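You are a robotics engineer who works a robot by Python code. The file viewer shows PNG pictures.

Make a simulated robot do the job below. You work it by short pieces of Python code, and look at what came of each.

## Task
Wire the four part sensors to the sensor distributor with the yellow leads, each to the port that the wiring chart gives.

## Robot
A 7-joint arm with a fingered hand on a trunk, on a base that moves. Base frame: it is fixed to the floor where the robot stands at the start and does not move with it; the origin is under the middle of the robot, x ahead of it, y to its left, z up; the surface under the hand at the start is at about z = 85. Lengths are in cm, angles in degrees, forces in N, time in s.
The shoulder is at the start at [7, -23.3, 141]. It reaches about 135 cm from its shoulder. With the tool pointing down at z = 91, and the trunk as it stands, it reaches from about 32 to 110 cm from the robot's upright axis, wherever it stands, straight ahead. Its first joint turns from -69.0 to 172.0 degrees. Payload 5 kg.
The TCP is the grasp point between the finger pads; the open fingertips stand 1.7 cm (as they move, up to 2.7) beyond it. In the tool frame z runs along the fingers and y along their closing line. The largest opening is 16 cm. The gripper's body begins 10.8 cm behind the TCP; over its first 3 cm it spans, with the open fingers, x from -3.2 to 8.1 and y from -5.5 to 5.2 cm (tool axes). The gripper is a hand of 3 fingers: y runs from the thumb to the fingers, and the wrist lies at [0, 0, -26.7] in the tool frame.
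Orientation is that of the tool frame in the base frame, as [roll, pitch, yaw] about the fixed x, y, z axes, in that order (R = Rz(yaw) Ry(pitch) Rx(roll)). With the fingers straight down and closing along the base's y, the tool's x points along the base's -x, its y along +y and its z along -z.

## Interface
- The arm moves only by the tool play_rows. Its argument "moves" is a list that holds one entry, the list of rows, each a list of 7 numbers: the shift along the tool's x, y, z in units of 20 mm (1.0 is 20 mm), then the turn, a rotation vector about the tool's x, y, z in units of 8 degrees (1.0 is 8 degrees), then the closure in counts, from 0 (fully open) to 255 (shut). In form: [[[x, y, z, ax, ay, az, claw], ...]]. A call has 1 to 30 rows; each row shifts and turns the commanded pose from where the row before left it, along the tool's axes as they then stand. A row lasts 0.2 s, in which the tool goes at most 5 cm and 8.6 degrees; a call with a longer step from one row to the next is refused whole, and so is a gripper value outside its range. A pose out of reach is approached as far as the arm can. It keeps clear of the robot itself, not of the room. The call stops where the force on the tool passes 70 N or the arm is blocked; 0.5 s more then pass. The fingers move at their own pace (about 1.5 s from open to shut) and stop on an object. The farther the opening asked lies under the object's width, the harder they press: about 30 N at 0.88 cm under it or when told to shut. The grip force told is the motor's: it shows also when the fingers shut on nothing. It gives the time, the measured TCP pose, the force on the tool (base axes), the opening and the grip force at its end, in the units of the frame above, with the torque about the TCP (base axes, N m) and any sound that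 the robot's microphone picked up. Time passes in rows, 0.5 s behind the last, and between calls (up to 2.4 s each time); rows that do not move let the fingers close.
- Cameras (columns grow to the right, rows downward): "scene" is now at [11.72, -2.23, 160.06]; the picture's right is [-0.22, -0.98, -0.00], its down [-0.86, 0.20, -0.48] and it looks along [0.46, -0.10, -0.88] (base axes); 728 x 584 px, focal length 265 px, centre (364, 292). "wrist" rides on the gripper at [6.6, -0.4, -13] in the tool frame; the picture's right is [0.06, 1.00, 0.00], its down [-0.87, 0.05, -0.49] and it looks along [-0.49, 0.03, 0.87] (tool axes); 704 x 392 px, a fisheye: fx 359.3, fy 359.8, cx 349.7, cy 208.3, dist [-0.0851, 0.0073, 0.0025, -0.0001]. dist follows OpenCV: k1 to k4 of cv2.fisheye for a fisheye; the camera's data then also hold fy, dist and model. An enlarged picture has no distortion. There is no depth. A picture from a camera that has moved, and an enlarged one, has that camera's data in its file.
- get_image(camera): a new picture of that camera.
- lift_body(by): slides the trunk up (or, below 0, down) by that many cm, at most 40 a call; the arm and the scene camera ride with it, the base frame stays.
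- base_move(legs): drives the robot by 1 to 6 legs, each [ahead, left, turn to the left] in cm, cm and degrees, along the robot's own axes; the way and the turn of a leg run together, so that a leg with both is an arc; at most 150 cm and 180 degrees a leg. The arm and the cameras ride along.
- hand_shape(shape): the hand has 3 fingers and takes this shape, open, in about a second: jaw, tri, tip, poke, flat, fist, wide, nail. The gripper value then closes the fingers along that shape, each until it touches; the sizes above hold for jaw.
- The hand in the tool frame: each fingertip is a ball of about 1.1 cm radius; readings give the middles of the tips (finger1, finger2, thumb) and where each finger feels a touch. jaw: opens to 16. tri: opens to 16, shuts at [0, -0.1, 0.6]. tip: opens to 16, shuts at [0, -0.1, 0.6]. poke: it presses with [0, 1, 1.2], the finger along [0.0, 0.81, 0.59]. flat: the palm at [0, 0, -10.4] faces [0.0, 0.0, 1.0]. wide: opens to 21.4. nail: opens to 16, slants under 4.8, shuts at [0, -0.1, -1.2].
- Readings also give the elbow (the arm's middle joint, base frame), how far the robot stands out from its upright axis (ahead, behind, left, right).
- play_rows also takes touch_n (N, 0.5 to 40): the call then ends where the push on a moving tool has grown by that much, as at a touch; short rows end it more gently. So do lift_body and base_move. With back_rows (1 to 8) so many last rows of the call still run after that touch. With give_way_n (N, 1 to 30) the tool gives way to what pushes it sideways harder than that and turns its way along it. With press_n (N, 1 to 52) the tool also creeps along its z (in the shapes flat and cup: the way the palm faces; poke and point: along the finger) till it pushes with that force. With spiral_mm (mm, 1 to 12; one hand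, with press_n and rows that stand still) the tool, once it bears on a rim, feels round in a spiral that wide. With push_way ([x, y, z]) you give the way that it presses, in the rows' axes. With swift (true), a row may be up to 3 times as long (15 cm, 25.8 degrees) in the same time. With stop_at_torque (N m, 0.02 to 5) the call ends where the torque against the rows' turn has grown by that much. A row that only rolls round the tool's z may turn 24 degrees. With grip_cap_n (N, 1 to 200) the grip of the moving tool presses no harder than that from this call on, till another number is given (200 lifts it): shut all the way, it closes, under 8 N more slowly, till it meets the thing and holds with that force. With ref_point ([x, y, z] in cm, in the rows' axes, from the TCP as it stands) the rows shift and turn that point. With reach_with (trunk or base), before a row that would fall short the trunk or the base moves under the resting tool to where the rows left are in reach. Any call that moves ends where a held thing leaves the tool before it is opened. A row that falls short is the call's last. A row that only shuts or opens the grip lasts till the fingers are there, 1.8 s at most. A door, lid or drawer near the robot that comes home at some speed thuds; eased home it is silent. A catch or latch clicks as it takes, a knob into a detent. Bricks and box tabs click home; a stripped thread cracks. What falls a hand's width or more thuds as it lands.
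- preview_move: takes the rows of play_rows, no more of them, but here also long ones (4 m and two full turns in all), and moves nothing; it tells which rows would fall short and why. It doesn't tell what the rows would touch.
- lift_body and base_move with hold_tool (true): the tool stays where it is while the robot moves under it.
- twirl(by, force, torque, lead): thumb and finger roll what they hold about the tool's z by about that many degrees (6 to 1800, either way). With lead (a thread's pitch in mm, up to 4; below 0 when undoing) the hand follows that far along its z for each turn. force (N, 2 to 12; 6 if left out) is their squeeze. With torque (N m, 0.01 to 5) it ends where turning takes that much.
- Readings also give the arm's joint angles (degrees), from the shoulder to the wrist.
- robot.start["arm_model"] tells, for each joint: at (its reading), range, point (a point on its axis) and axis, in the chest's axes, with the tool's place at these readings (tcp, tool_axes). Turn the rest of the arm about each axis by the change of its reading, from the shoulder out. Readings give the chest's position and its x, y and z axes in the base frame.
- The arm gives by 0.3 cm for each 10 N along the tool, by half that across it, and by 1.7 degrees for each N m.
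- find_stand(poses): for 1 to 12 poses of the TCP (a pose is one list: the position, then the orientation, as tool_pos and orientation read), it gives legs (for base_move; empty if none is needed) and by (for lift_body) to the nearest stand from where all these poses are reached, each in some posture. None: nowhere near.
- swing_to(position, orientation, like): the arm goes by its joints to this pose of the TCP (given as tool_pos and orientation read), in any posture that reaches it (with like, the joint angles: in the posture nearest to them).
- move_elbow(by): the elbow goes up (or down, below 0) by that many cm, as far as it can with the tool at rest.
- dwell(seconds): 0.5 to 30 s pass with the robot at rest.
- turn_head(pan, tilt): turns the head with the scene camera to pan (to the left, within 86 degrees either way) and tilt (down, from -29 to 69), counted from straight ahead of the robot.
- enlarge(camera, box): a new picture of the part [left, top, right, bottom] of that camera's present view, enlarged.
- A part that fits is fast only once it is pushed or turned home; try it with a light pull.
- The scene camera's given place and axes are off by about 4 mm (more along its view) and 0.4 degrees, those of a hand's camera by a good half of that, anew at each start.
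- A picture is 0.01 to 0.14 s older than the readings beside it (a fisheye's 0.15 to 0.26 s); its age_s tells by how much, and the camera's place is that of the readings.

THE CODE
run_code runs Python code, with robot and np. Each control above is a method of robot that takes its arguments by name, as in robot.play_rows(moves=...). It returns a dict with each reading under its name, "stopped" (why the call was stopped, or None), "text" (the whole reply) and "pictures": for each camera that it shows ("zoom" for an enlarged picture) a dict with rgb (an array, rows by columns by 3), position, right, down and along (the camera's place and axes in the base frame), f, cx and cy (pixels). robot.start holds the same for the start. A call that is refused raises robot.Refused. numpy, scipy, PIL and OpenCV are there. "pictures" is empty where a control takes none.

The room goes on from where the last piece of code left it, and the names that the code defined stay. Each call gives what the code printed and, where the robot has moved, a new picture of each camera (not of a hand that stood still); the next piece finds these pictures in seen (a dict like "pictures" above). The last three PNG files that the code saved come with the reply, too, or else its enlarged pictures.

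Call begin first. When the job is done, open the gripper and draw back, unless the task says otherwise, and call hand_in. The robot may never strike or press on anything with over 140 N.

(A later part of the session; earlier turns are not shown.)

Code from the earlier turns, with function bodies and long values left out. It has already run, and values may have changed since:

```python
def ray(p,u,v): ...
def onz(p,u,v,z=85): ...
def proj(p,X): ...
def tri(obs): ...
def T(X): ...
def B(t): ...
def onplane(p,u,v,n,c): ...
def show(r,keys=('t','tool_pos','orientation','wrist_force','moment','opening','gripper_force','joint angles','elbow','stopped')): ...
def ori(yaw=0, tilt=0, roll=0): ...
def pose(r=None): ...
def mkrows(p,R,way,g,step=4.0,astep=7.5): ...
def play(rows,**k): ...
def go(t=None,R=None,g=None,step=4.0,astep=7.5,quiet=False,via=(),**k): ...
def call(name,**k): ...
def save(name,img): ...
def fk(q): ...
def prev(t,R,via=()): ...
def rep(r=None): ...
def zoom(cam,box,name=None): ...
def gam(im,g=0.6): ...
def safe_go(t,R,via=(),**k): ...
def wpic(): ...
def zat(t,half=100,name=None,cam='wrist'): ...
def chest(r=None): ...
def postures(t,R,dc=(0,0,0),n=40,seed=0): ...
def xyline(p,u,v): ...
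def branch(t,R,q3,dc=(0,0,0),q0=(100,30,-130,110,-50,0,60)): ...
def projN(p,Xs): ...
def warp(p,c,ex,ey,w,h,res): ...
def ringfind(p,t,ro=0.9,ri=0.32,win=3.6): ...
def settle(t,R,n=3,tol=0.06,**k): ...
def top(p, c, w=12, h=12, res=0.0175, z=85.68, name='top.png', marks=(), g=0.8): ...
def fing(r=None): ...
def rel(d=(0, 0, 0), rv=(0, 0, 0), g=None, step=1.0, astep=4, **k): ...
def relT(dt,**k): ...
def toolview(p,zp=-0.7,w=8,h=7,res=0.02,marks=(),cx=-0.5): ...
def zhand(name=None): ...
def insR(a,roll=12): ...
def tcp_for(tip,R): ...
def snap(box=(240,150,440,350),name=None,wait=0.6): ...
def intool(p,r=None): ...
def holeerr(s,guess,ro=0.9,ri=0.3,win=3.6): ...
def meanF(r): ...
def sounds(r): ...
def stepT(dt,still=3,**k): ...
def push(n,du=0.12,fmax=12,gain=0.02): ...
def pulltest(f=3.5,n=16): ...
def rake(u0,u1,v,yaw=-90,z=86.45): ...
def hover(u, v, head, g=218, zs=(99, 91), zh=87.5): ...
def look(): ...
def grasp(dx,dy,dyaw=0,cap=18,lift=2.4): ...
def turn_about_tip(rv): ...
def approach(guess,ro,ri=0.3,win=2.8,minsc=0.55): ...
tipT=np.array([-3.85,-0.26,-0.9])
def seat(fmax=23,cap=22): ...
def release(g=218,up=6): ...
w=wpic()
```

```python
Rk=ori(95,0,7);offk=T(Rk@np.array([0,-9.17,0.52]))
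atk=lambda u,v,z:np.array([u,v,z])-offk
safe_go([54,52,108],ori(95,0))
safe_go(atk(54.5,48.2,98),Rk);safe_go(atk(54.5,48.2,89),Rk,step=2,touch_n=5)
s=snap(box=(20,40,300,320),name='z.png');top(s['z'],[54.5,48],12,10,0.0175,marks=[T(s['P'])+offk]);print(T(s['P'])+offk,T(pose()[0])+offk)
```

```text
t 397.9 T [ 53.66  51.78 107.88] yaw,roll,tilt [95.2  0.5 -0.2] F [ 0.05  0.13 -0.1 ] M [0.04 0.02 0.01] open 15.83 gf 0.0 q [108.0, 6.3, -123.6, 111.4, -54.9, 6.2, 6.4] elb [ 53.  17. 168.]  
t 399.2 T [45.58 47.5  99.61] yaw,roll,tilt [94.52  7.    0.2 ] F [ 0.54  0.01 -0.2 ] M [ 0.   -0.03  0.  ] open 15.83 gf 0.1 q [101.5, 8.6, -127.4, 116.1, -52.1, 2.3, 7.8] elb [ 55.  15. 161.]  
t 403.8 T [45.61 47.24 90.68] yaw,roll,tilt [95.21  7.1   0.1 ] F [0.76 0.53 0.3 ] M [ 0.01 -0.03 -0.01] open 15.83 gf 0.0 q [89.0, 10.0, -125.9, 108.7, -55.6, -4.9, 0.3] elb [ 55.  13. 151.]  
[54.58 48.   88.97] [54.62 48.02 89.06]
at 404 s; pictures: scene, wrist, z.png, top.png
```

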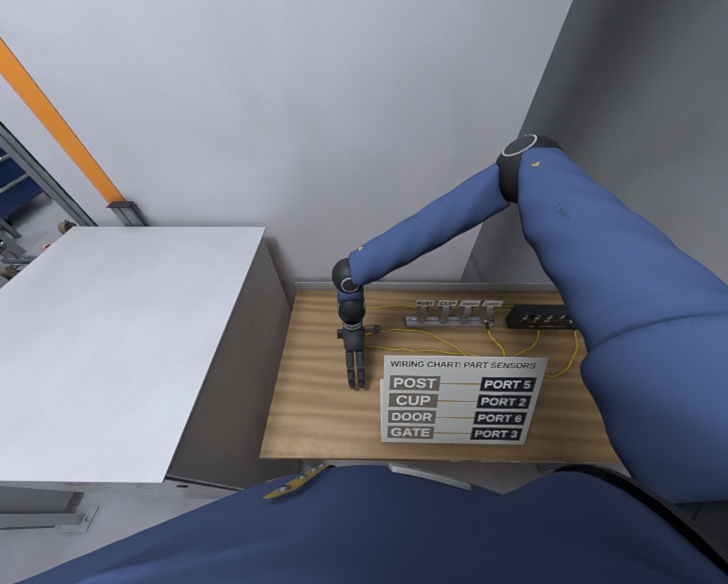

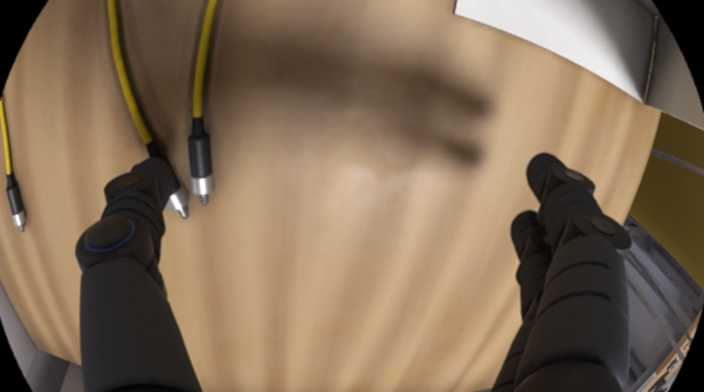

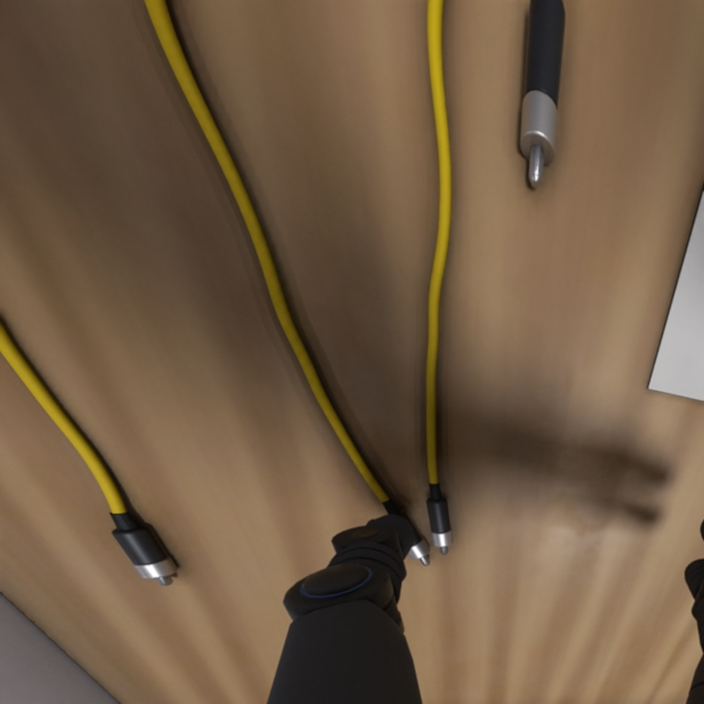

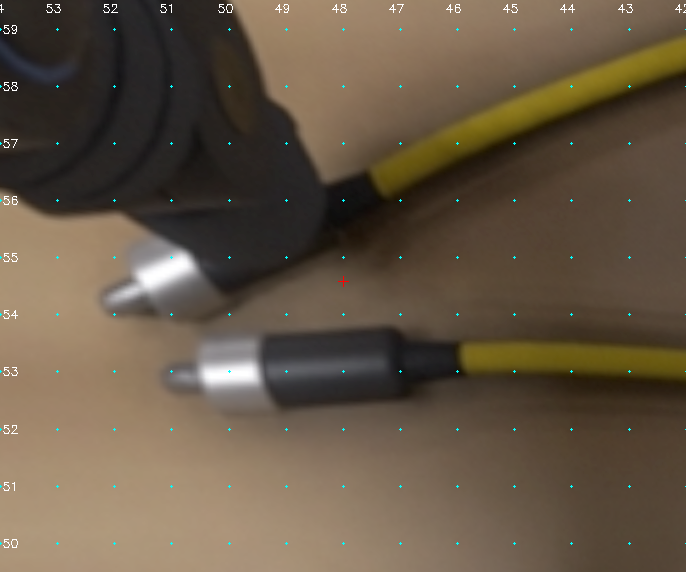

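```python
relT([-0.25,0.35,0]);r=relT([0,0,-3.0],step=0.2,touch_n=4);rep();fing();print(T(pose()[0])+offk)
zt=(T(pose()[0])+offk)[2]
if zt<86.7:
    if r['stopped']: relT([0,0,0.15])
    r=relT([5.0,1.2,0],step=0.4,touch_n=6);rep()
    relT([-0.4,0,0.5])
relT([0,0,8],step=2)
safe_go([56,48,102],ori(95,0))
call('dwell',seconds=0.5);w=wpic();top(w,[56,48],24,18,0.03)
```

```text
t 407.5 T [45.21 47.73 88.87] yaw,roll,tilt [95.21  7.    0.1 ] F [0.26 0.43 0.2 ] M [-0.01 -0.06 -0.01] open 15.83 gf 0.0 q [87.5, 9.4, -126.3, 107.6, -55.3, -6.1, -0.1] elb [ 55.  14. 149.] STOP stopped in row 10: the force on the tool changed by as much as was asked; the commanded pose now lies on the row's line, as far along as the tool got
   open 15.83 gf 0.0 tips [[1.47, 9.05, 0.64], [-1.41, 9.04, 0.59], [-0.06, -9.22, 0.58]] touch ['touch: [-, -, [-0.72, -10.23, 1.38]]'] F [0.26 0.43 0.2 ]
[54.22 48.52 87.24]
t 410.1 T [ 56.29  47.97 102.04] yaw,roll,tilt [95.2  0.  -0.1] F [-0.35 -0.47 -0.6 ] M [ 0.02 -0.02  0.  ] open 15.83 gf 0.0 q [98.3, 12.0, -120.6, 107.7, -60.3, -0.8, -1.7] elb [ 54.  11. 160.]
at 411 s; pictures: scene, wrist, top.png
```

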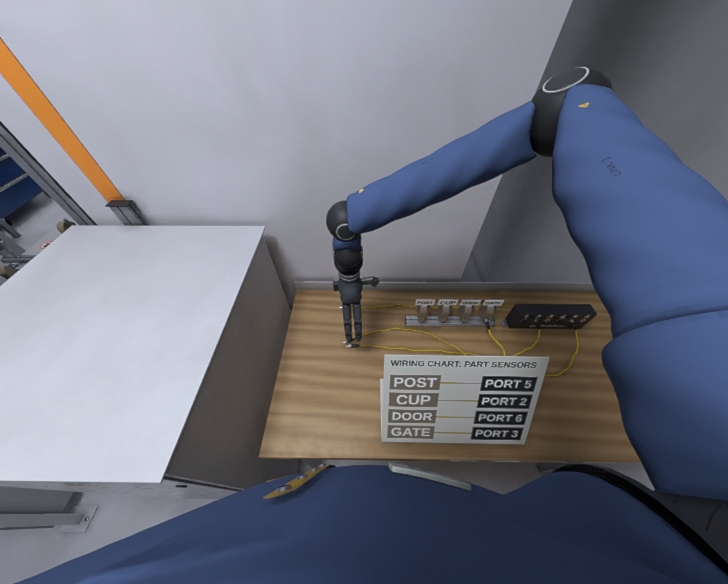

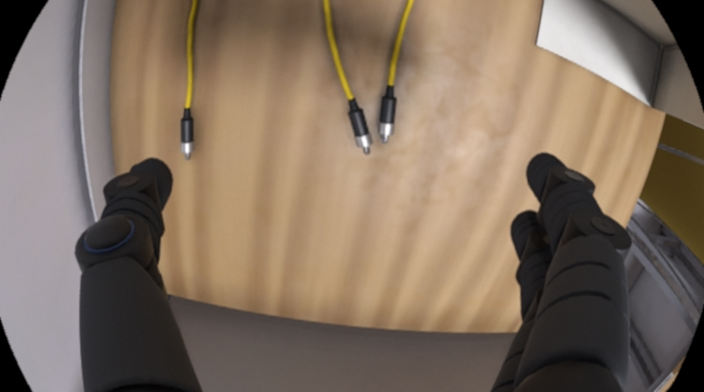

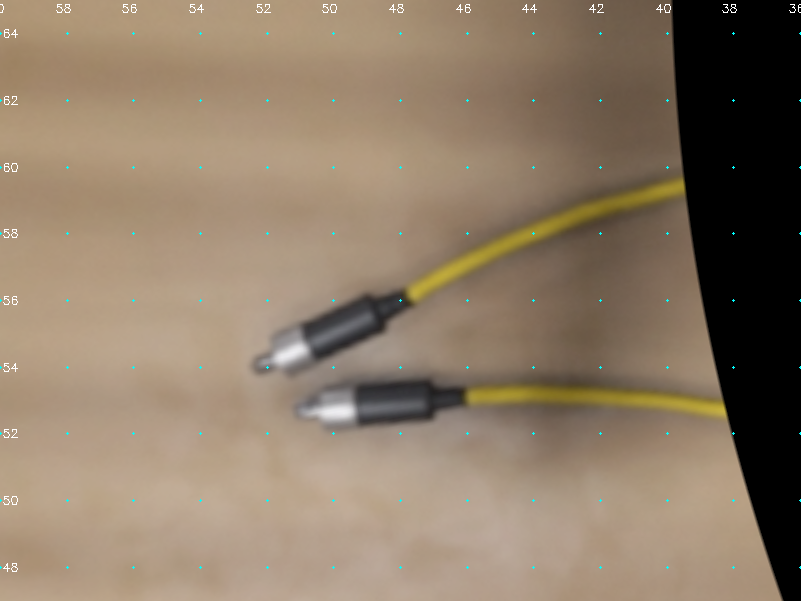

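```python
safe_go(atk(54.7,46.0,96),Rk);safe_go(atk(54.7,46.0,88.5),Rk,step=2,touch_n=5)
cur=T(pose()[0])+offk;relT([54.7-cur[0],46.0-cur[1],0])
r=relT([0,0,-3.0],step=0.2,touch_n=3);rep();fing();zt=(T(pose()[0])+offk);print(zt)
if zt[2]<86.6:
    if r['stopped']: relT([0,0,0.2])
    r=relT([0.3,2.6,0],step=0.3,touch_n=6);rep()
    r=relT([4.6,1.0,0],step=0.4,touch_n=6);rep()
    relT([-0.5,0,0.4])
relT([0,0,8],step=2)
safe_go([57,47,102],ori(95,0))
call('dwell',seconds=0.5);w=wpic();top(w,[56,48],24,18,0.03)
```

```text
t 411.8 T [45.56 44.98 97.44] yaw,roll,tilt [95.11  7.1   0.1 ] F [ 1.06  0.33 -0.9 ] M [-0.03  0.01 -0.02] open 15.83 gf 0.1 q [94.7, 14.4, -121.9, 116.0, -59.7, -1.9, 2.9] elb [ 54.   9. 155.]  
t 415.1 T [45.49 45.43 90.18] yaw,roll,tilt [95.13  7.2   0.2 ] F [-0.11  0.28 -0.5 ] M [-0.    0.01 -0.02] open 15.83 gf 0.1 q [88.2, 12.6, -124.8, 109.7, -57.0, -5.9, -1.1] elb [ 54.  11. 150.]  
t 419.3 T [45.9  45.23 87.66] yaw,roll,tilt [95.04  7.    0.3 ] F [-0.96 -0.29  1.1 ] M [-0.01 -0.07 -0.01] open 15.83 gf 0.0 q [86.1, 12.4, -125.6, 107.5, -56.1, -7.3, -2.8] elb [ 55.  11. 147.] STOP stopped in row 15: the force on the tool changed by as much as was asked; the commanded pose now lies on the row's line, as far along as the tool got
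   open 15.83 gf 0.0 tips [[1.47, 9.05, 0.64], [-1.41, 9.04, 0.59], [-0.06, -9.22, 0.58]] touch ['touch: [-, -, [-0.03, -9.24, 1.54]]'] F [-0.96 -0.29  1.1 ]
[54.9  46.02 86.03]
t 422.0 T [46.22 47.6  88.05] yaw,roll,tilt [95.13  7.3   0.2 ] F [-0.45  0.03  0.6 ] M [-0.01  0.01  0.  ] open 15.83 gf 0.0 q [85.8, 10.3, -124.4, 105.8, -57.0, -6.1, -2.1] elb [ 54.  13. 147.]  
t 425.0 T [50.95 48.79 88.07] yaw,roll,tilt [95.13  7.3   0.2 ] F [ 0.08 -0.18 -0.4 ] M [ 0.04 -0.01  0.  ] open 15.83 gf 0.1 q [86.8, 9.1, -124.3, 100.1, -56.6, -2.0, -5.7] elb [ 55.  14. 148.]  
t 428.1 T [ 56.85  46.84 101.98] yaw,roll,tilt [94.7  0.  -0. ] F [ 0.7 -0.9  0. ] M [-0.    0.03  0.  ] open 15.83 gf 0.1 q [96.6, 13.8, -119.5, 107.0, -61.6, -2.0, -3.4] elb [ 54.  10. 159.]
at 429 s; pictures: scene, wrist, top.png
```

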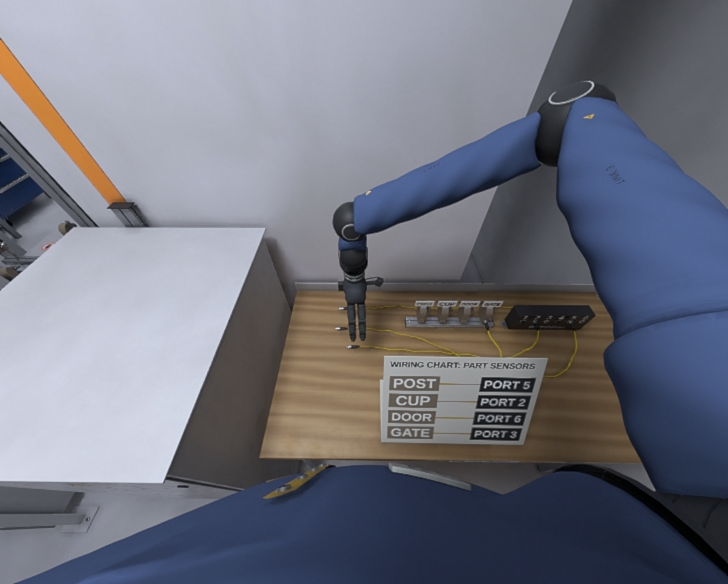

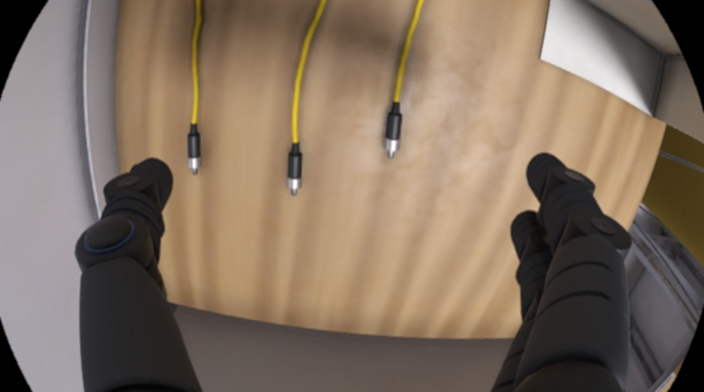

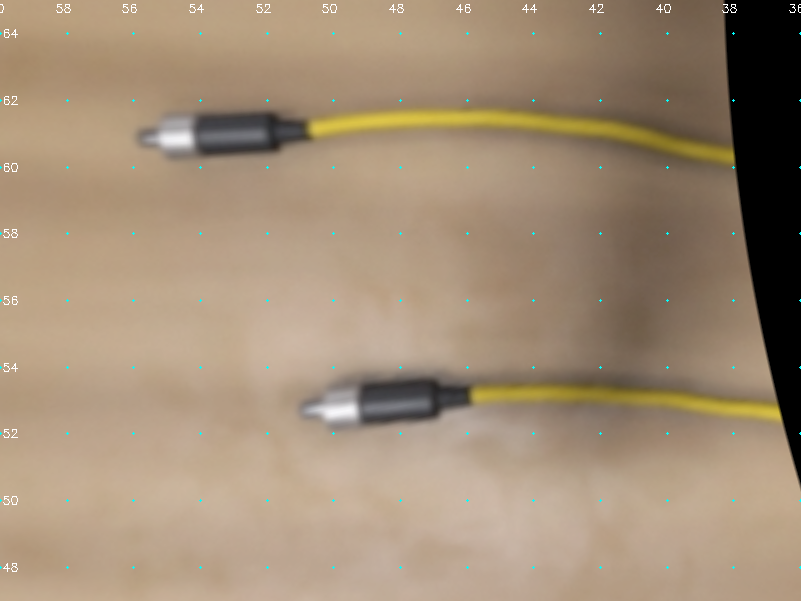

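```python
play([[0,0,0,0,0,0,218]])
s=hover(60.9,54.95,93)
```

```text
t 433.3 T [60.95 52.25 98.79] yaw,roll,tilt [96.1 -0.2  0. ] F [ 0.1 -0.5 -0.3] M [ 0.01 -0.02  0.02] open 2.37 gf 0.0 q [93.6, 8.0, -119.3, 96.8, -61.0, -0.2, -7.9] elb [ 55.  15. 156.]  
   open 2.37 gf 0.1 tips [[1.47, 2.18, -1.21], [-1.48, 2.25, -1.27], [0.05, -2.45, -1.29]] touch [] F [0.46 0.19 0.8 ]
t 437.6 T [60.96 52.2  91.08] yaw,roll,tilt [96.   0.  -0.4] F [-0.35  0.07  0.3 ] M [0.01 0.03 0.  ] open 2.37 gf 0.1 q [88.4, 6.1, -122.4, 91.7, -58.0, -2.9, -10.5] elb [ 55.  17. 151.]  
t 439.6 T [60.82 52.02 87.44] yaw,roll,tilt [96.   0.   0.1] F [-0.32 -0.02 -0.9 ] M [0.02 0.03 0.01] open 2.37 gf 0.1 q [85.6, 5.9, -123.4, 89.1, -56.0, -4.2, -12.6] elb [ 55.  17. 148.]
at 440 s; pictures: scene, wrist, top.png
```

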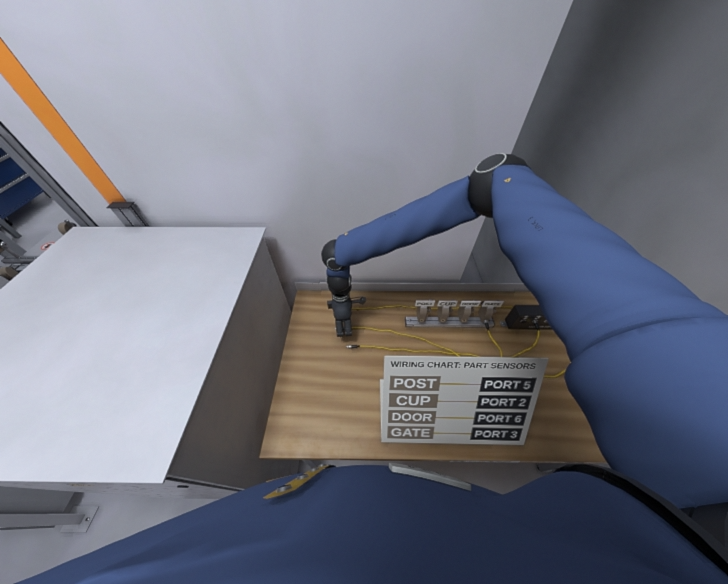

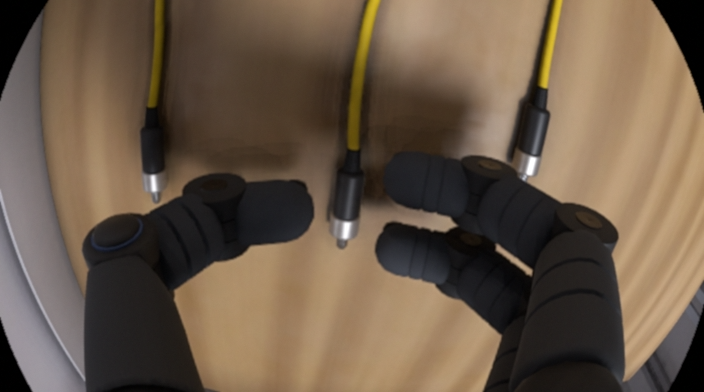

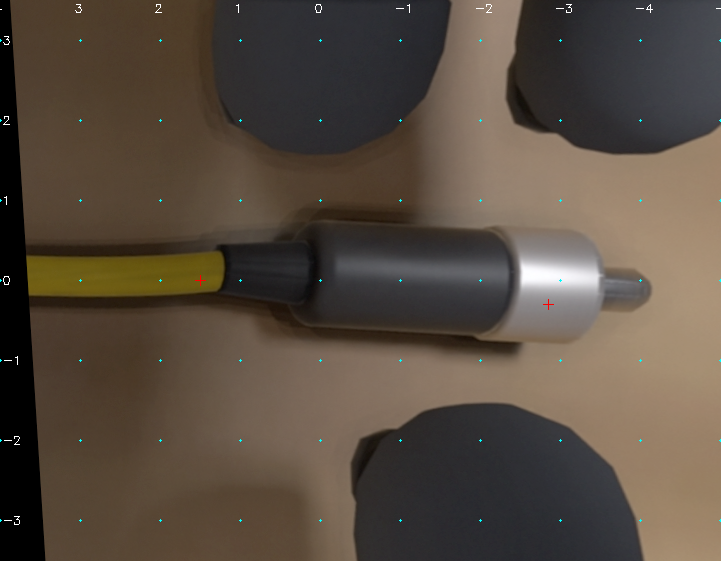

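```python
s=grasp(-0.25,0.15)
```

```text
t 443.8 T [60.78 52.22 84.75] yaw,roll,tilt [96.  -0.1  0.1] F [0.02 0.22 1.4 ] M [ 0.01 -0.03  0.01] open 2.4 gf 0.1 q [83.6, 5.3, -124.0, 87.1, -55.1, -5.1, -13.6] elb [ 55.  18. 146.] STOP stopped in row 7: the force on the tool changed by as much as was asked; the commanded pose now lies on the row's line, as far along as the tool got
   open 2.4 gf 0.1 tips [[1.47, 2.18, -1.21], [-1.48, 2.25, -1.27], [0.05, -2.45, -1.29]] touch ['touch: [-, -, [-0.01, -2.42, -0.05]]'] F [0.02 0.22 1.4 ]
   open 0.72 gf 5.3 tips [[1.54, 1.3, -1.21], [-1.45, 1.29, -1.2], [0.03, -1.69, -1.36]] touch ['touch: [[1.53, 0.71, -0.71], [-1.48, 0.71, -0.58], [-0.14, -0.68, -1.02]]'] F [-0.22  0.02  3.4 ]
t 446.9 T [60.71 52.1  87.24] yaw,roll,tilt [96.1 -0.1  0.2] F [-0.54  0.53  0.7 ] M [0.02 0.02 0.  ] open 0.68 gf 4.9 q [85.1, 6.0, -122.9, 89.3, -56.4, -4.8, -12.6] elb [ 55.  17. 147.]  
   open 0.68 gf 4.9 tips [[1.54, 1.3, -1.21], [-1.45, 1.29, -1.2], [0.03, -1.69, -1.36]] touch ['touch: [[1.57, 0.46, -0.88], [-1.59, 0.44, -0.92], [-0.13, -0.71, -0.96]]'] F [-0.54  0.53  0.7 ]
   open 0.44 gf 18.1 tips [[1.49, 1.17, -1.22], [-1.46, 1.18, -1.15], [-0.05, -1.35, -1.38]] touch ['touch: [[1.49, 0.34, -0.78], [-1.54, 0.45, -0.96], [-0.1, -0.55, -1.05]]'] F [-0.61 -0.36 -0.4 ]
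at 449 s; pictures: scene, wrist, top.png
```

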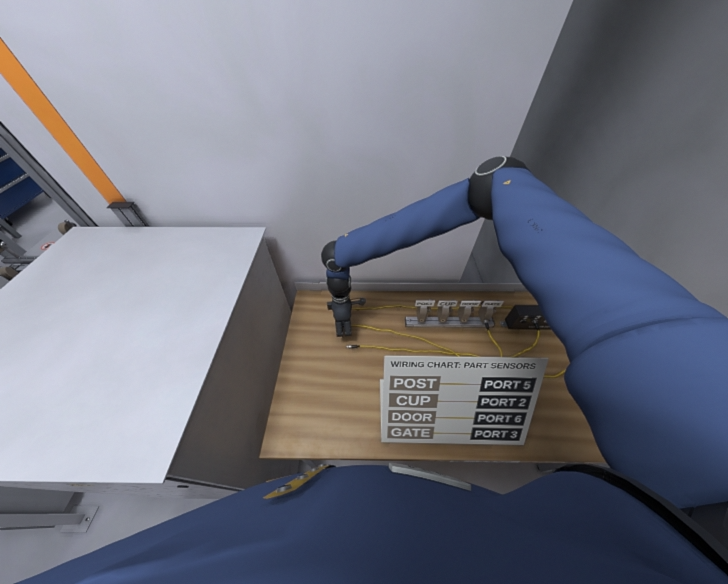

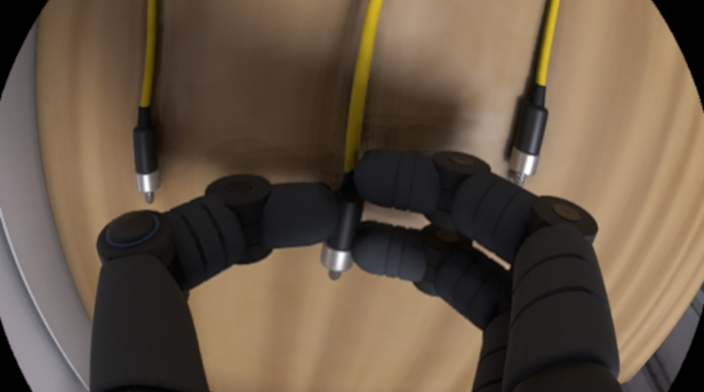

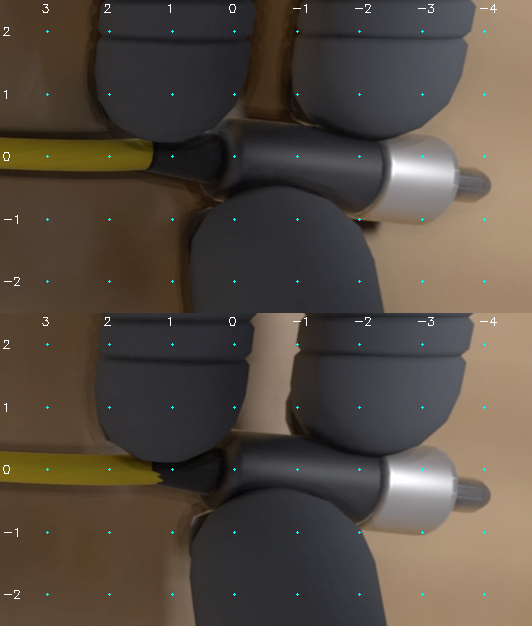

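```python
safe_go([54,25,116],ori(40,0),via=[([58,46,99],ori(85,0))],step=2,astep=5);fing()
safe_go([52,-12,118],ori(0,0),step=2,astep=5);fing()
safe_go([49,-25,98],ori(0,0),step=2,astep=5);fing()
s=snap(name='z.png');save('top.png',toolview(s['t'],zp=-0.72,res=0.016,w=8.5,h=5))
zoom('scene',[320,270,620,400],'s.png')
```

```text
t 453.7 T [ 53.85  25.12 115.68] yaw,roll,tilt [40.1 -0.1  0.1] F [ 0.26  0.43 -0.3 ] M [ 0.01 -0.02 -0.03] open 0.44 gf 18.7 q [109.3, 39.2, -116.8, 124.5, -70.2, 3.8, 42.6] elb [ 43. -13. 167.]  
   open 0.44 gf 18.7 tips [[1.49, 1.17, -1.22], [-1.46, 1.18, -1.15], [-0.05, -1.35, -1.38]] touch ['touch: [[1.48, 0.41, -0.84], [-1.7, 0.46, -0.97], [-0.12, -0.64, -1.0]]'] F [ 0.26  0.43 -0.3 ]
t 458.1 T [ 51.95 -12.24 117.95] yaw,roll,tilt [-0.4 -0.   0. ] F [-0.5 -0.1 -0.2] M [-0.01 -0.06 -0.02] open 0.44 gf 17.7 q [119.1, 75.0, -123.4, 115.3, -82.4, 3.9, 39.0] elb [ 16. -34. 160.]  
   open 0.44 gf 17.7 tips [[1.54, 1.16, -1.23], [-1.46, 1.18, -1.15], [-0.05, -1.35, -1.38]] touch ['touch: [[1.44, 0.38, -0.84], [-1.59, 0.39, -1.01], [-0.13, -0.66, -1.0]]'] F [-0.5 -0.1 -0.2]
t 461.2 T [ 48.84 -24.86  98.46] yaw,roll,tilt [ 0.3 -0.2 -0. ] F [ 0.8 -0.1 -0.7] M [ 0.01 -0.03 -0.01] open 0.43 gf 18.1 q [108.6, 80.3, -133.0, 102.7, -65.3, -2.9, 20.6] elb [ 11. -35. 153.]  
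   open 0.43 gf 18.1 tips [[1.54, 1.16, -1.23], [-1.46, 1.18, -1.15], [-0.05, -1.35, -1.38]] touch ['touch: [[1.54, 0.4, -0.71], [-1.56, 0.52, -1.03], [-0.13, -0.65, -1.02]]'] F [ 0.8 -0.1 -0.7]
at 462 s; pictures: scene, wrist, z.png, top.png, s.png
```

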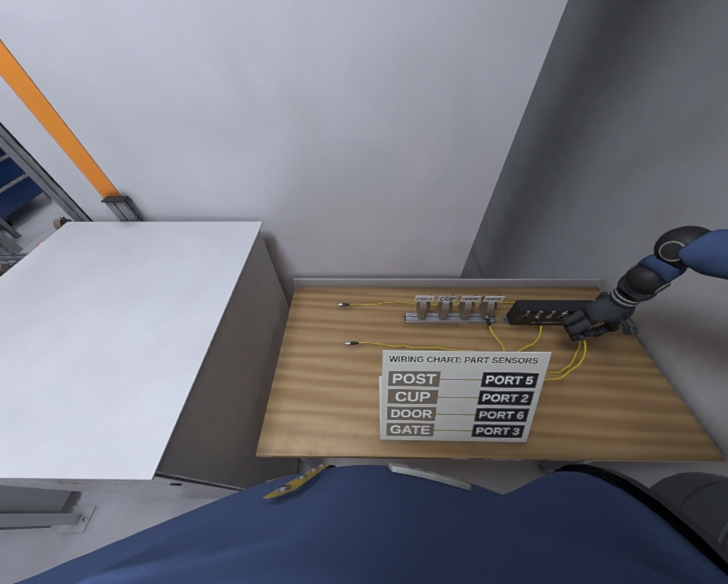

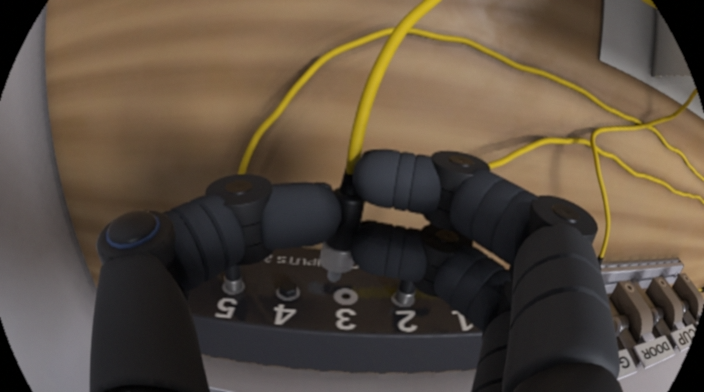

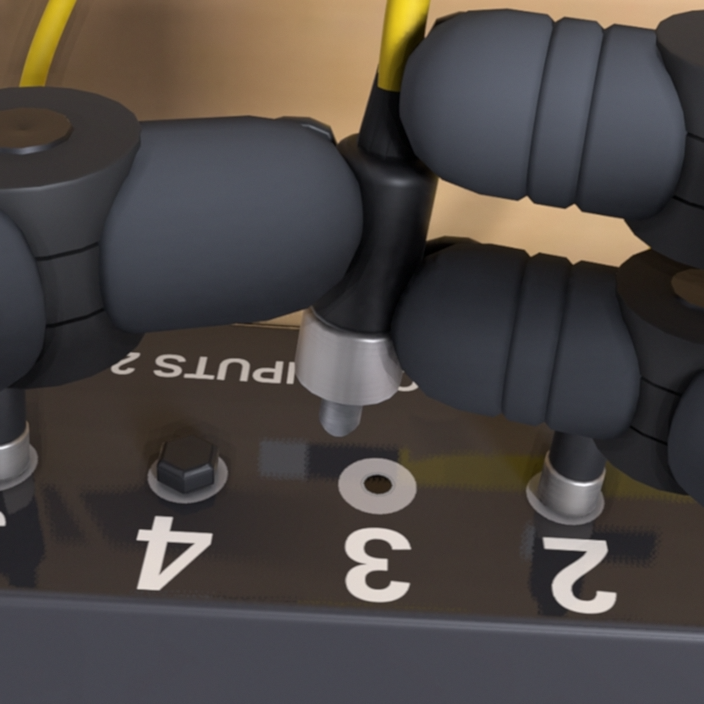

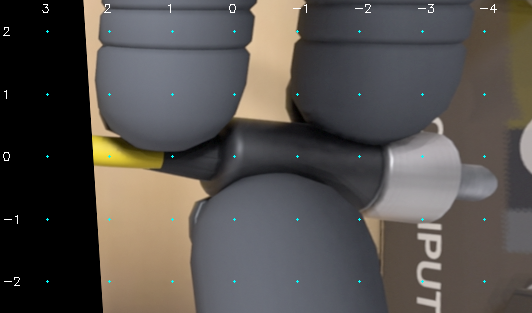

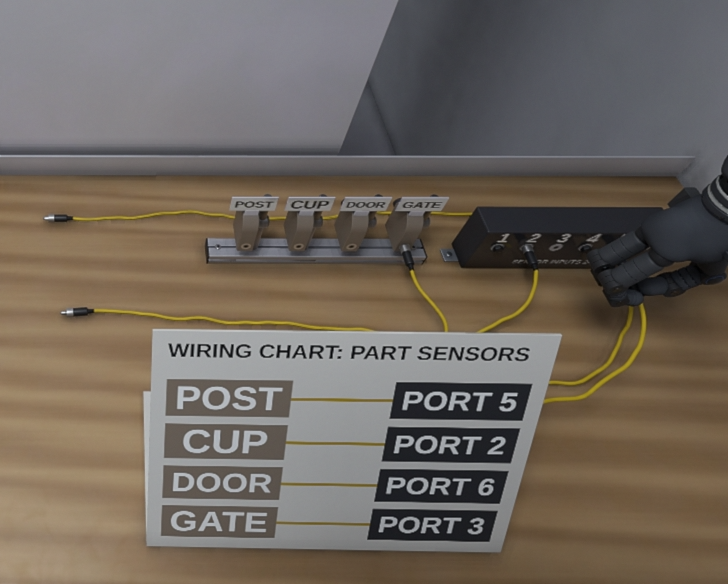

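```python
tipT=np.array([-4.02,-0.44,-0.83]);aT=np.array([-5.5,-0.52,-0.12])
Ri=insR(aT,14)
safe_go(tcp_for([55.5,-24.3,92.2],Ri),Ri,step=1.2,astep=4)
r=safe_go(tcp_for([58.6,-24.3,91.3],Ri),Ri,step=0.6,astep=4,touch_n=4);fing()
s=snap(name='z.png');save('top.png',toolview(s['t'],zp=-0.72,res=0.016,w=8.5,h=5))
e,sc=holeerr(s,[61.5,-24.3,91.2])
```

```text
t 463.8 T [ 51.53 -23.99  91.45] yaw,roll,tilt [ 5.72 14.    0.1 ] F [-0.57 -0.99 -0.8 ] M [-0.02 -0.01  0.02] open 0.44 gf 17.8 q [92.2, 76.0, -125.1, 89.2, -55.0, 14.5, 8.2] elb [ 16. -34. 151.]  
t 465.6 T [ 54.61 -24.06  90.46] yaw,roll,tilt [ 5.6 14.   0. ] F [ 0.46  0.19 -0.9 ] M [-0.03 -0.    0.01] open 0.44 gf 18.0 q [90.3, 72.5, -124.3, 85.0, -53.9, 16.5, 8.3] elb [ 19. -33. 150.]  
   open 0.44 gf 18.0 tips [[1.54, 1.16, -1.23], [-1.46, 1.18, -1.15], [-0.05, -1.35, -1.38]] touch ['touch: [[1.45, 0.39, -0.74], [-1.56, 0.42, -0.93], [-0.29, -0.6, -1.08]]'] F [ 0.46  0.19 -0.9 ]
hole [ 61.5  -24.24  91.12] score 0.93 tip [ 58.7  -24.31  91.12] err [ 2.8   0.07 -0.  ]
at 466 s; pictures: scene, wrist, z.png, top.png
```

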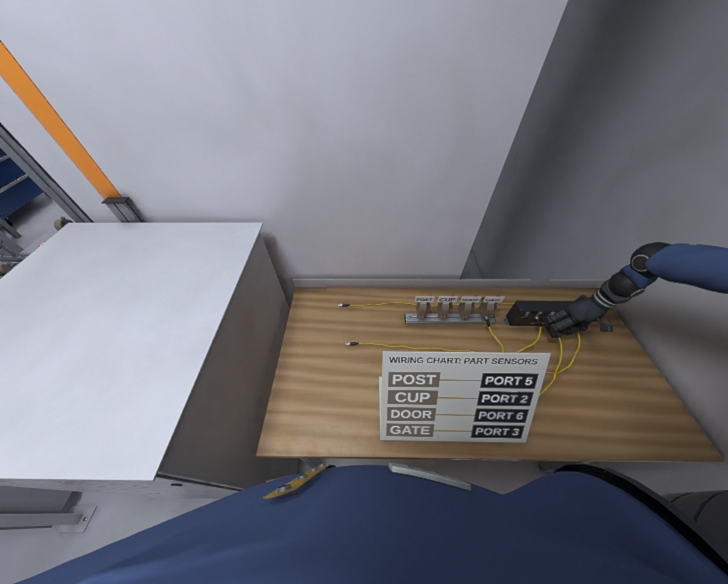

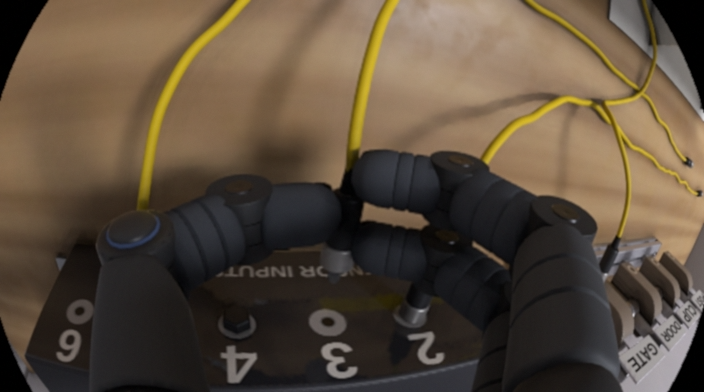

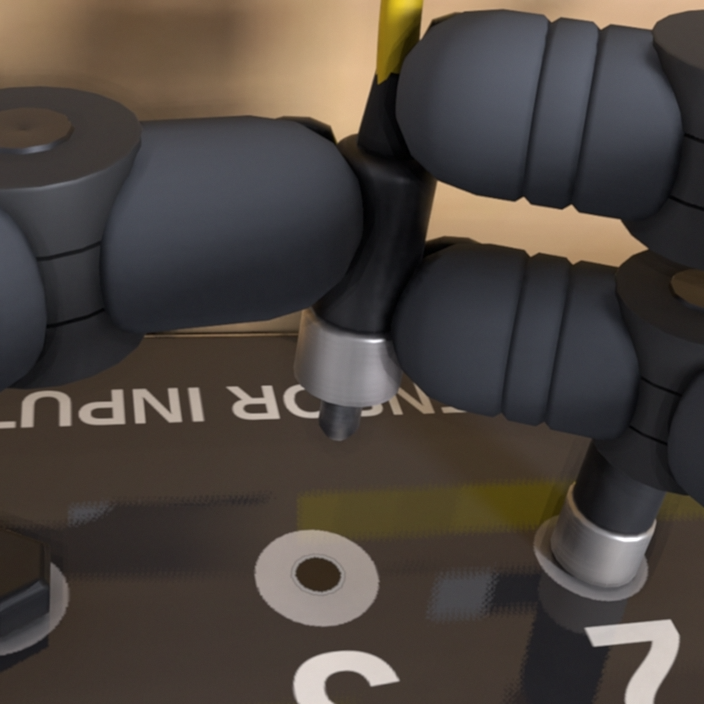

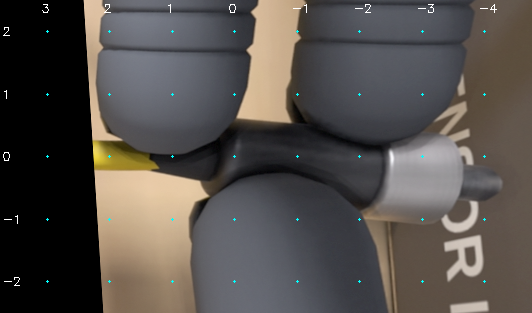

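```python
tipT=np.array([-4.05,-0.45,-0.88])
turn_about_tip([0,1.0,0]);rep()
s=approach([61.5,-24.3,91.15],0.9,win=3.2)
```

```text
t 466.7 T [ 54.5  -24.06  90.59] yaw,roll,tilt [ 5.27 14.2  -0.93] F [ 0.22 -0.02 -0.6 ] M [0.01 0.03 0.  ] open 0.44 gf 18.3 q [90.4, 72.0, -124.4, 84.4, -54.9, 17.1, 8.3] elb [ 19. -33. 150.]  
hole [ 61.5  -24.32  91.17] score 0.94 tip [ 58.77 -24.4   91.21] err [ 2.73  0.08 -0.04]
hole [ 61.5  -24.26  91.21] score 0.94 tip [ 60.19 -24.3   91.09] err [1.31 0.04 0.12]
t 473.5 T [ 57.5  -24.01  90.65] yaw,roll,tilt [ 5.22 14.3  -1.14] F [-1.17 -1.89 -2.4 ] M [ 0.02  0.07 -0.02] open 0.38 gf 17.7 q [89.4, 69.0, -123.4, 80.7, -55.3, 18.8, 8.3] elb [ 22. -31. 149.] STOP stopped in row 13: the force on the tool changed by as much as was asked; the commanded pose now lies on the row's line, as far along as the tool got
   open 0.38 gf 17.7 tips [[1.42, 1.12, -1.24], [-1.46, 1.18, -1.15], [-0.05, -1.35, -1.38]] touch ['touch: [[1.46, 0.41, -0.6], [-1.6, 0.43, -0.91], [-0.29, -0.58, -0.72]]'] F [-1.17 -1.89 -2.4 ]
tip [ 61.69 -24.17  91.34] tip px [336.55 436.23]
at 474 s; pictures: scene, wrist, z0.png, z.png
```

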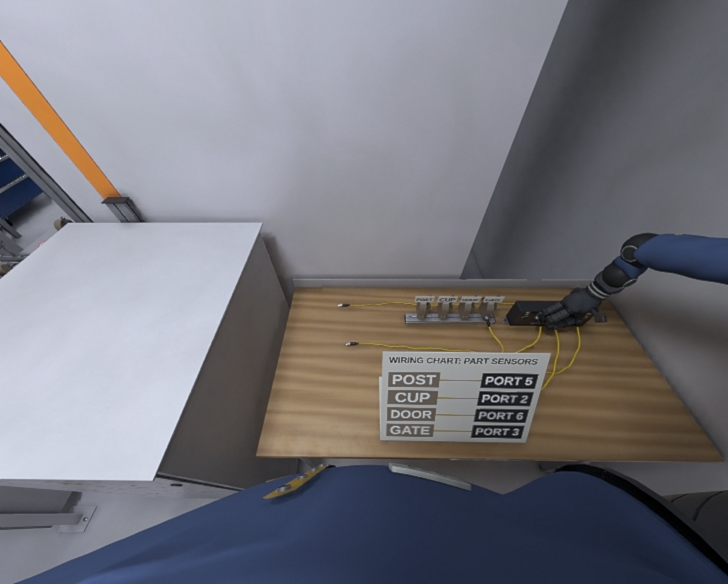

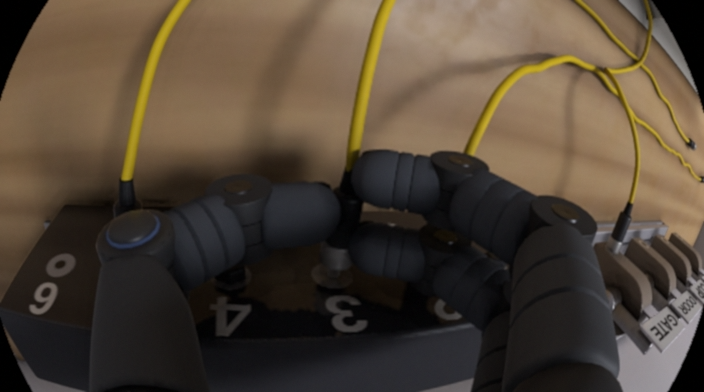

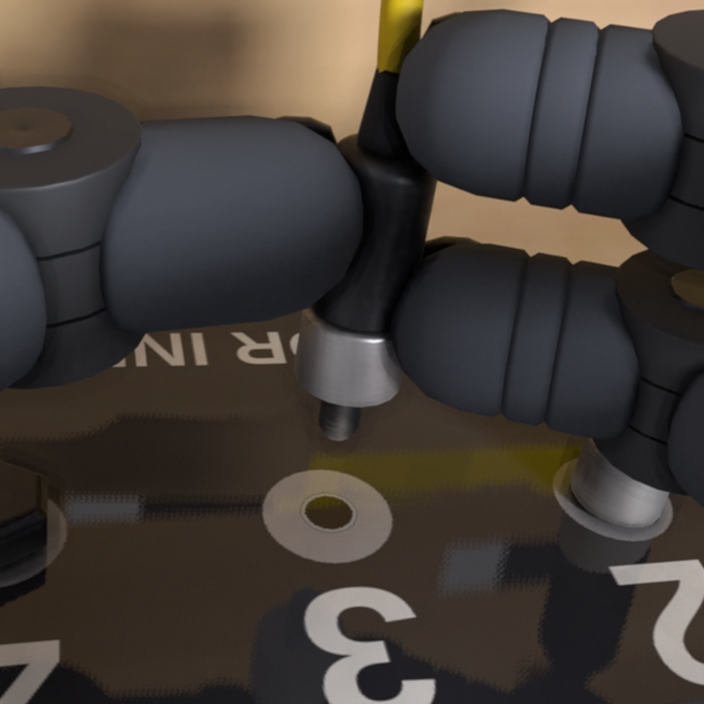

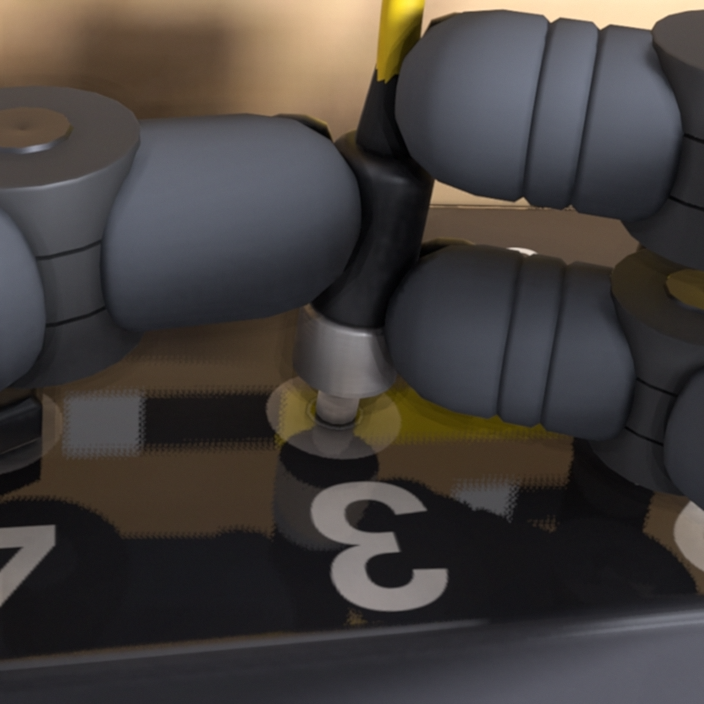

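```python
stepT([0,-0.06,-0.12])
ok=seat()
```

```text
0.13 T [ 57.65 -24.01  90.55] F [-2.94 -0.14  0.06] open 0.21 touch [[1.46, 0.3, -0.48], [-1.43, 0.45, -0.84], [-0.31, -0.66, -0.69]] [] 
0.26 T [ 57.7  -24.01  90.5 ] F [-3.29  0.09  0.85] open 0.14 touch [[1.51, 0.3, -0.33], [-1.54, 0.45, -0.81], [-0.27, -0.58, -0.63]] [] 
0.39 T [ 57.7  -23.99  90.63] F [-4.79  0.45  0.75] open 0.14 touch [[1.48, 0.27, -0.42], [-1.47, 0.43, -0.77], [-0.32, -0.6, -0.72]] [] 
0.52 T [ 57.8  -23.83  90.67] F [-5.75  0.52 -0.02] open 0.13 touch [[1.39, 0.25, -0.49], [-1.53, 0.45, -0.83], [-0.33, -0.62, -0.67]] [] 
0.65 T [ 57.82 -24.05  90.72] F [-7.54 -0.04  0.24] open 0.14 touch [[1.46, 0.25, -0.39], [-1.5, 0.31, -0.79], [-0.33, -0.57, -0.71]] [] 
0.78 T [ 57.82 -23.93  90.52] F [-9.63 -0.53  0.94] open 0.14 touch [[1.56, 0.28, -0.42], [-1.54, 0.4, -0.72], [-0.31, -0.6, -0.69]] [] 
0.91 T [ 57.84 -23.93  90.55] F [-10.25  -0.32   0.19] open 0.14 touch [[1.55, 0.28, -0.41], [-1.49, 0.41, -0.81], [-0.27, -0.58, -0.56]] [] 
1.04 T [ 58.19 -24.01  90.61] F [-8.76 -0.34  0.38] open 0.14 touch [[1.54, 0.32, -0.39], [-1.58, 0.42, -0.78], [-0.26, -0.56, -0.61]] [] 
1.17 T [ 58.37 -23.95  90.69] F [-8.93 -0.32 -0.59] open 0.13 touch [[1.5, 0.27, -0.35], [-1.49, 0.38, -0.73], [-0.25, -0.57, -0.63]] ['heard: snap'] 
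0.12 T [ 58.35 -23.9   90.53] F [-10.14   0.03   0.89] open 0.13 touch [[1.43, 0.3, -0.48], [-1.52, 0.42, -0.79], [-0.27, -0.63, -0.58]] [] 
0.24 T [ 58.36 -23.9   90.52] F [-12.13   0.22   1.97] open 0.13 touch [[1.51, 0.4, -0.47], [-1.48, 0.37, -0.77], [-0.32, -0.61, -0.75]] [] 
0.36 T [ 58.29 -24.07  90.63] F [-16.46   1.61   1.22] open 0.07 touch [[1.47, 0.24, -0.39], [-1.59, 0.46, -0.82], [-0.25, -0.56, -0.55]] [] 
0.48 T [ 58.32 -24.05  90.64] F [-18.84  -1.32   1.94] open 0.07 touch [[1.34, 0.38, -0.38], [-1.53, 0.52, -0.77], [-0.36, -0.62, -0.62]] [] 
True [ 62.58 -24.38  91.19]
at 490 s; pictures: scene, wrist, z.png
```

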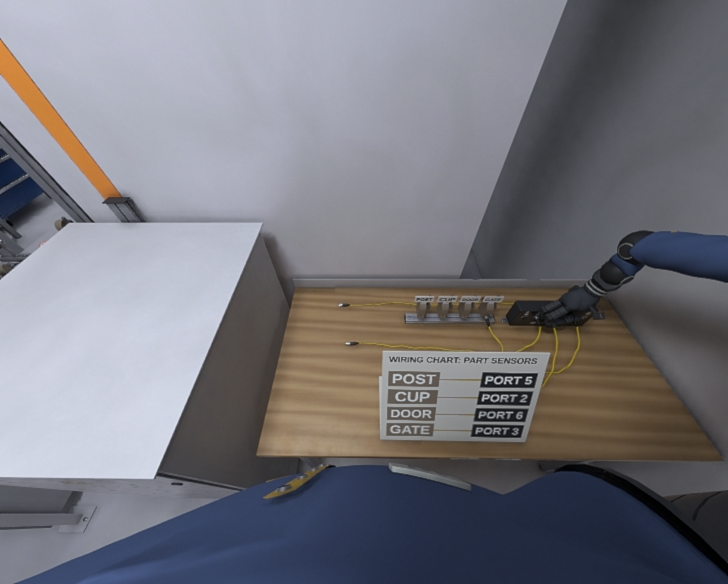

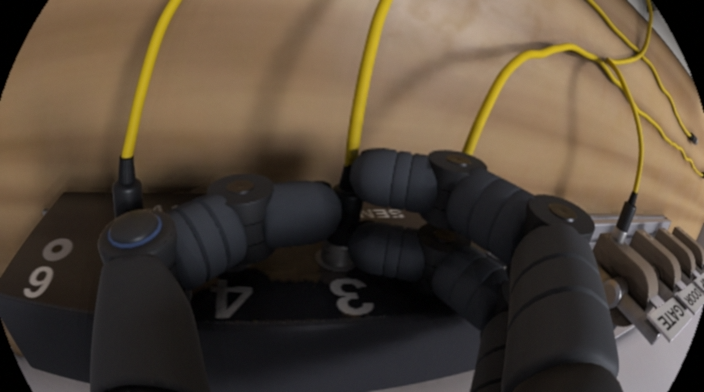

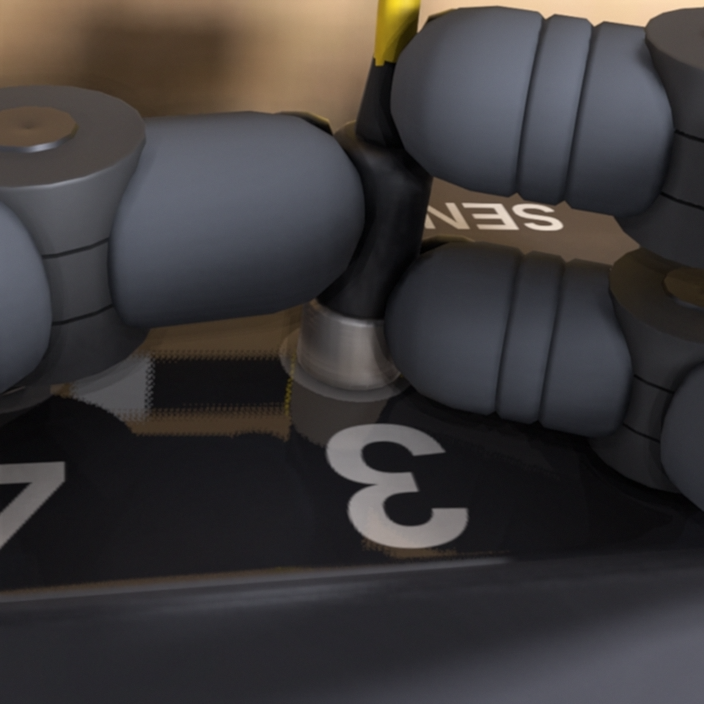

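```python
F=pulltest(2.8)
release(g=224)
s=snap(name='z.png',box=(200,60,480,340))
safe_go([52,-12,112],ori(0,-12),via=[([54,-24,104],ori(0,0))],g=0)
call('dwell',seconds=0.5);w=wpic();top(w,[45,-5],76,42,0.065)
```

```text
pull [ 58.31 -24.06  90.64] [-11.74  -0.59   2.26] []
  pull [ 58.29 -24.05  90.66] [-5.39 -0.74  0.61] []
  pull [ 58.29 -24.04  90.64] [-1.99 -1.41  2.19] []
  pull [ 58.29 -24.03  90.64] [-1.72 -1.88  1.89] []
  pull [ 58.28 -24.04  90.66] [ 1.52 -0.77  0.11] []
  pull [ 58.38 -23.91  90.69] [ 3.15 -1.88  1.49] []
[ 0.15 -0.23 -0.09]
   open 1.99 gf 0.0 tips [[1.52, 2.12, -1.16], [-1.51, 2.07, -1.13], [-0.06, -2.24, -1.29]] touch [] F [ 0.97 -0.25  0.2 ]
t 502.0 T [ 57.24 -25.5   96.48] yaw,roll,tilt [ 5.25 14.2  -1.03] F [-0.95  0.47  0.1 ] M [ 0.01 -0.02  0.  ] open 1.99 gf 0.0 q [93.5, 71.8, -121.4, 82.2, -61.7, 18.6, 6.1] elb [ 20. -33. 152.]  
t 504.5 T [ 52.14 -12.04 111.96] yaw,roll,tilt [ -0.08  -0.1  -11.8 ] F [-1.13 -0.68 -0.3 ] M [ 0.03 -0.05 -0.01] open 15.85 gf 0.0 q [112.2, 67.2, -125.4, 106.3, -83.1, 10.6, 36.2] elb [ 23. -31. 159.]
at 505 s; pictures: scene, wrist, z.png, top.png
```

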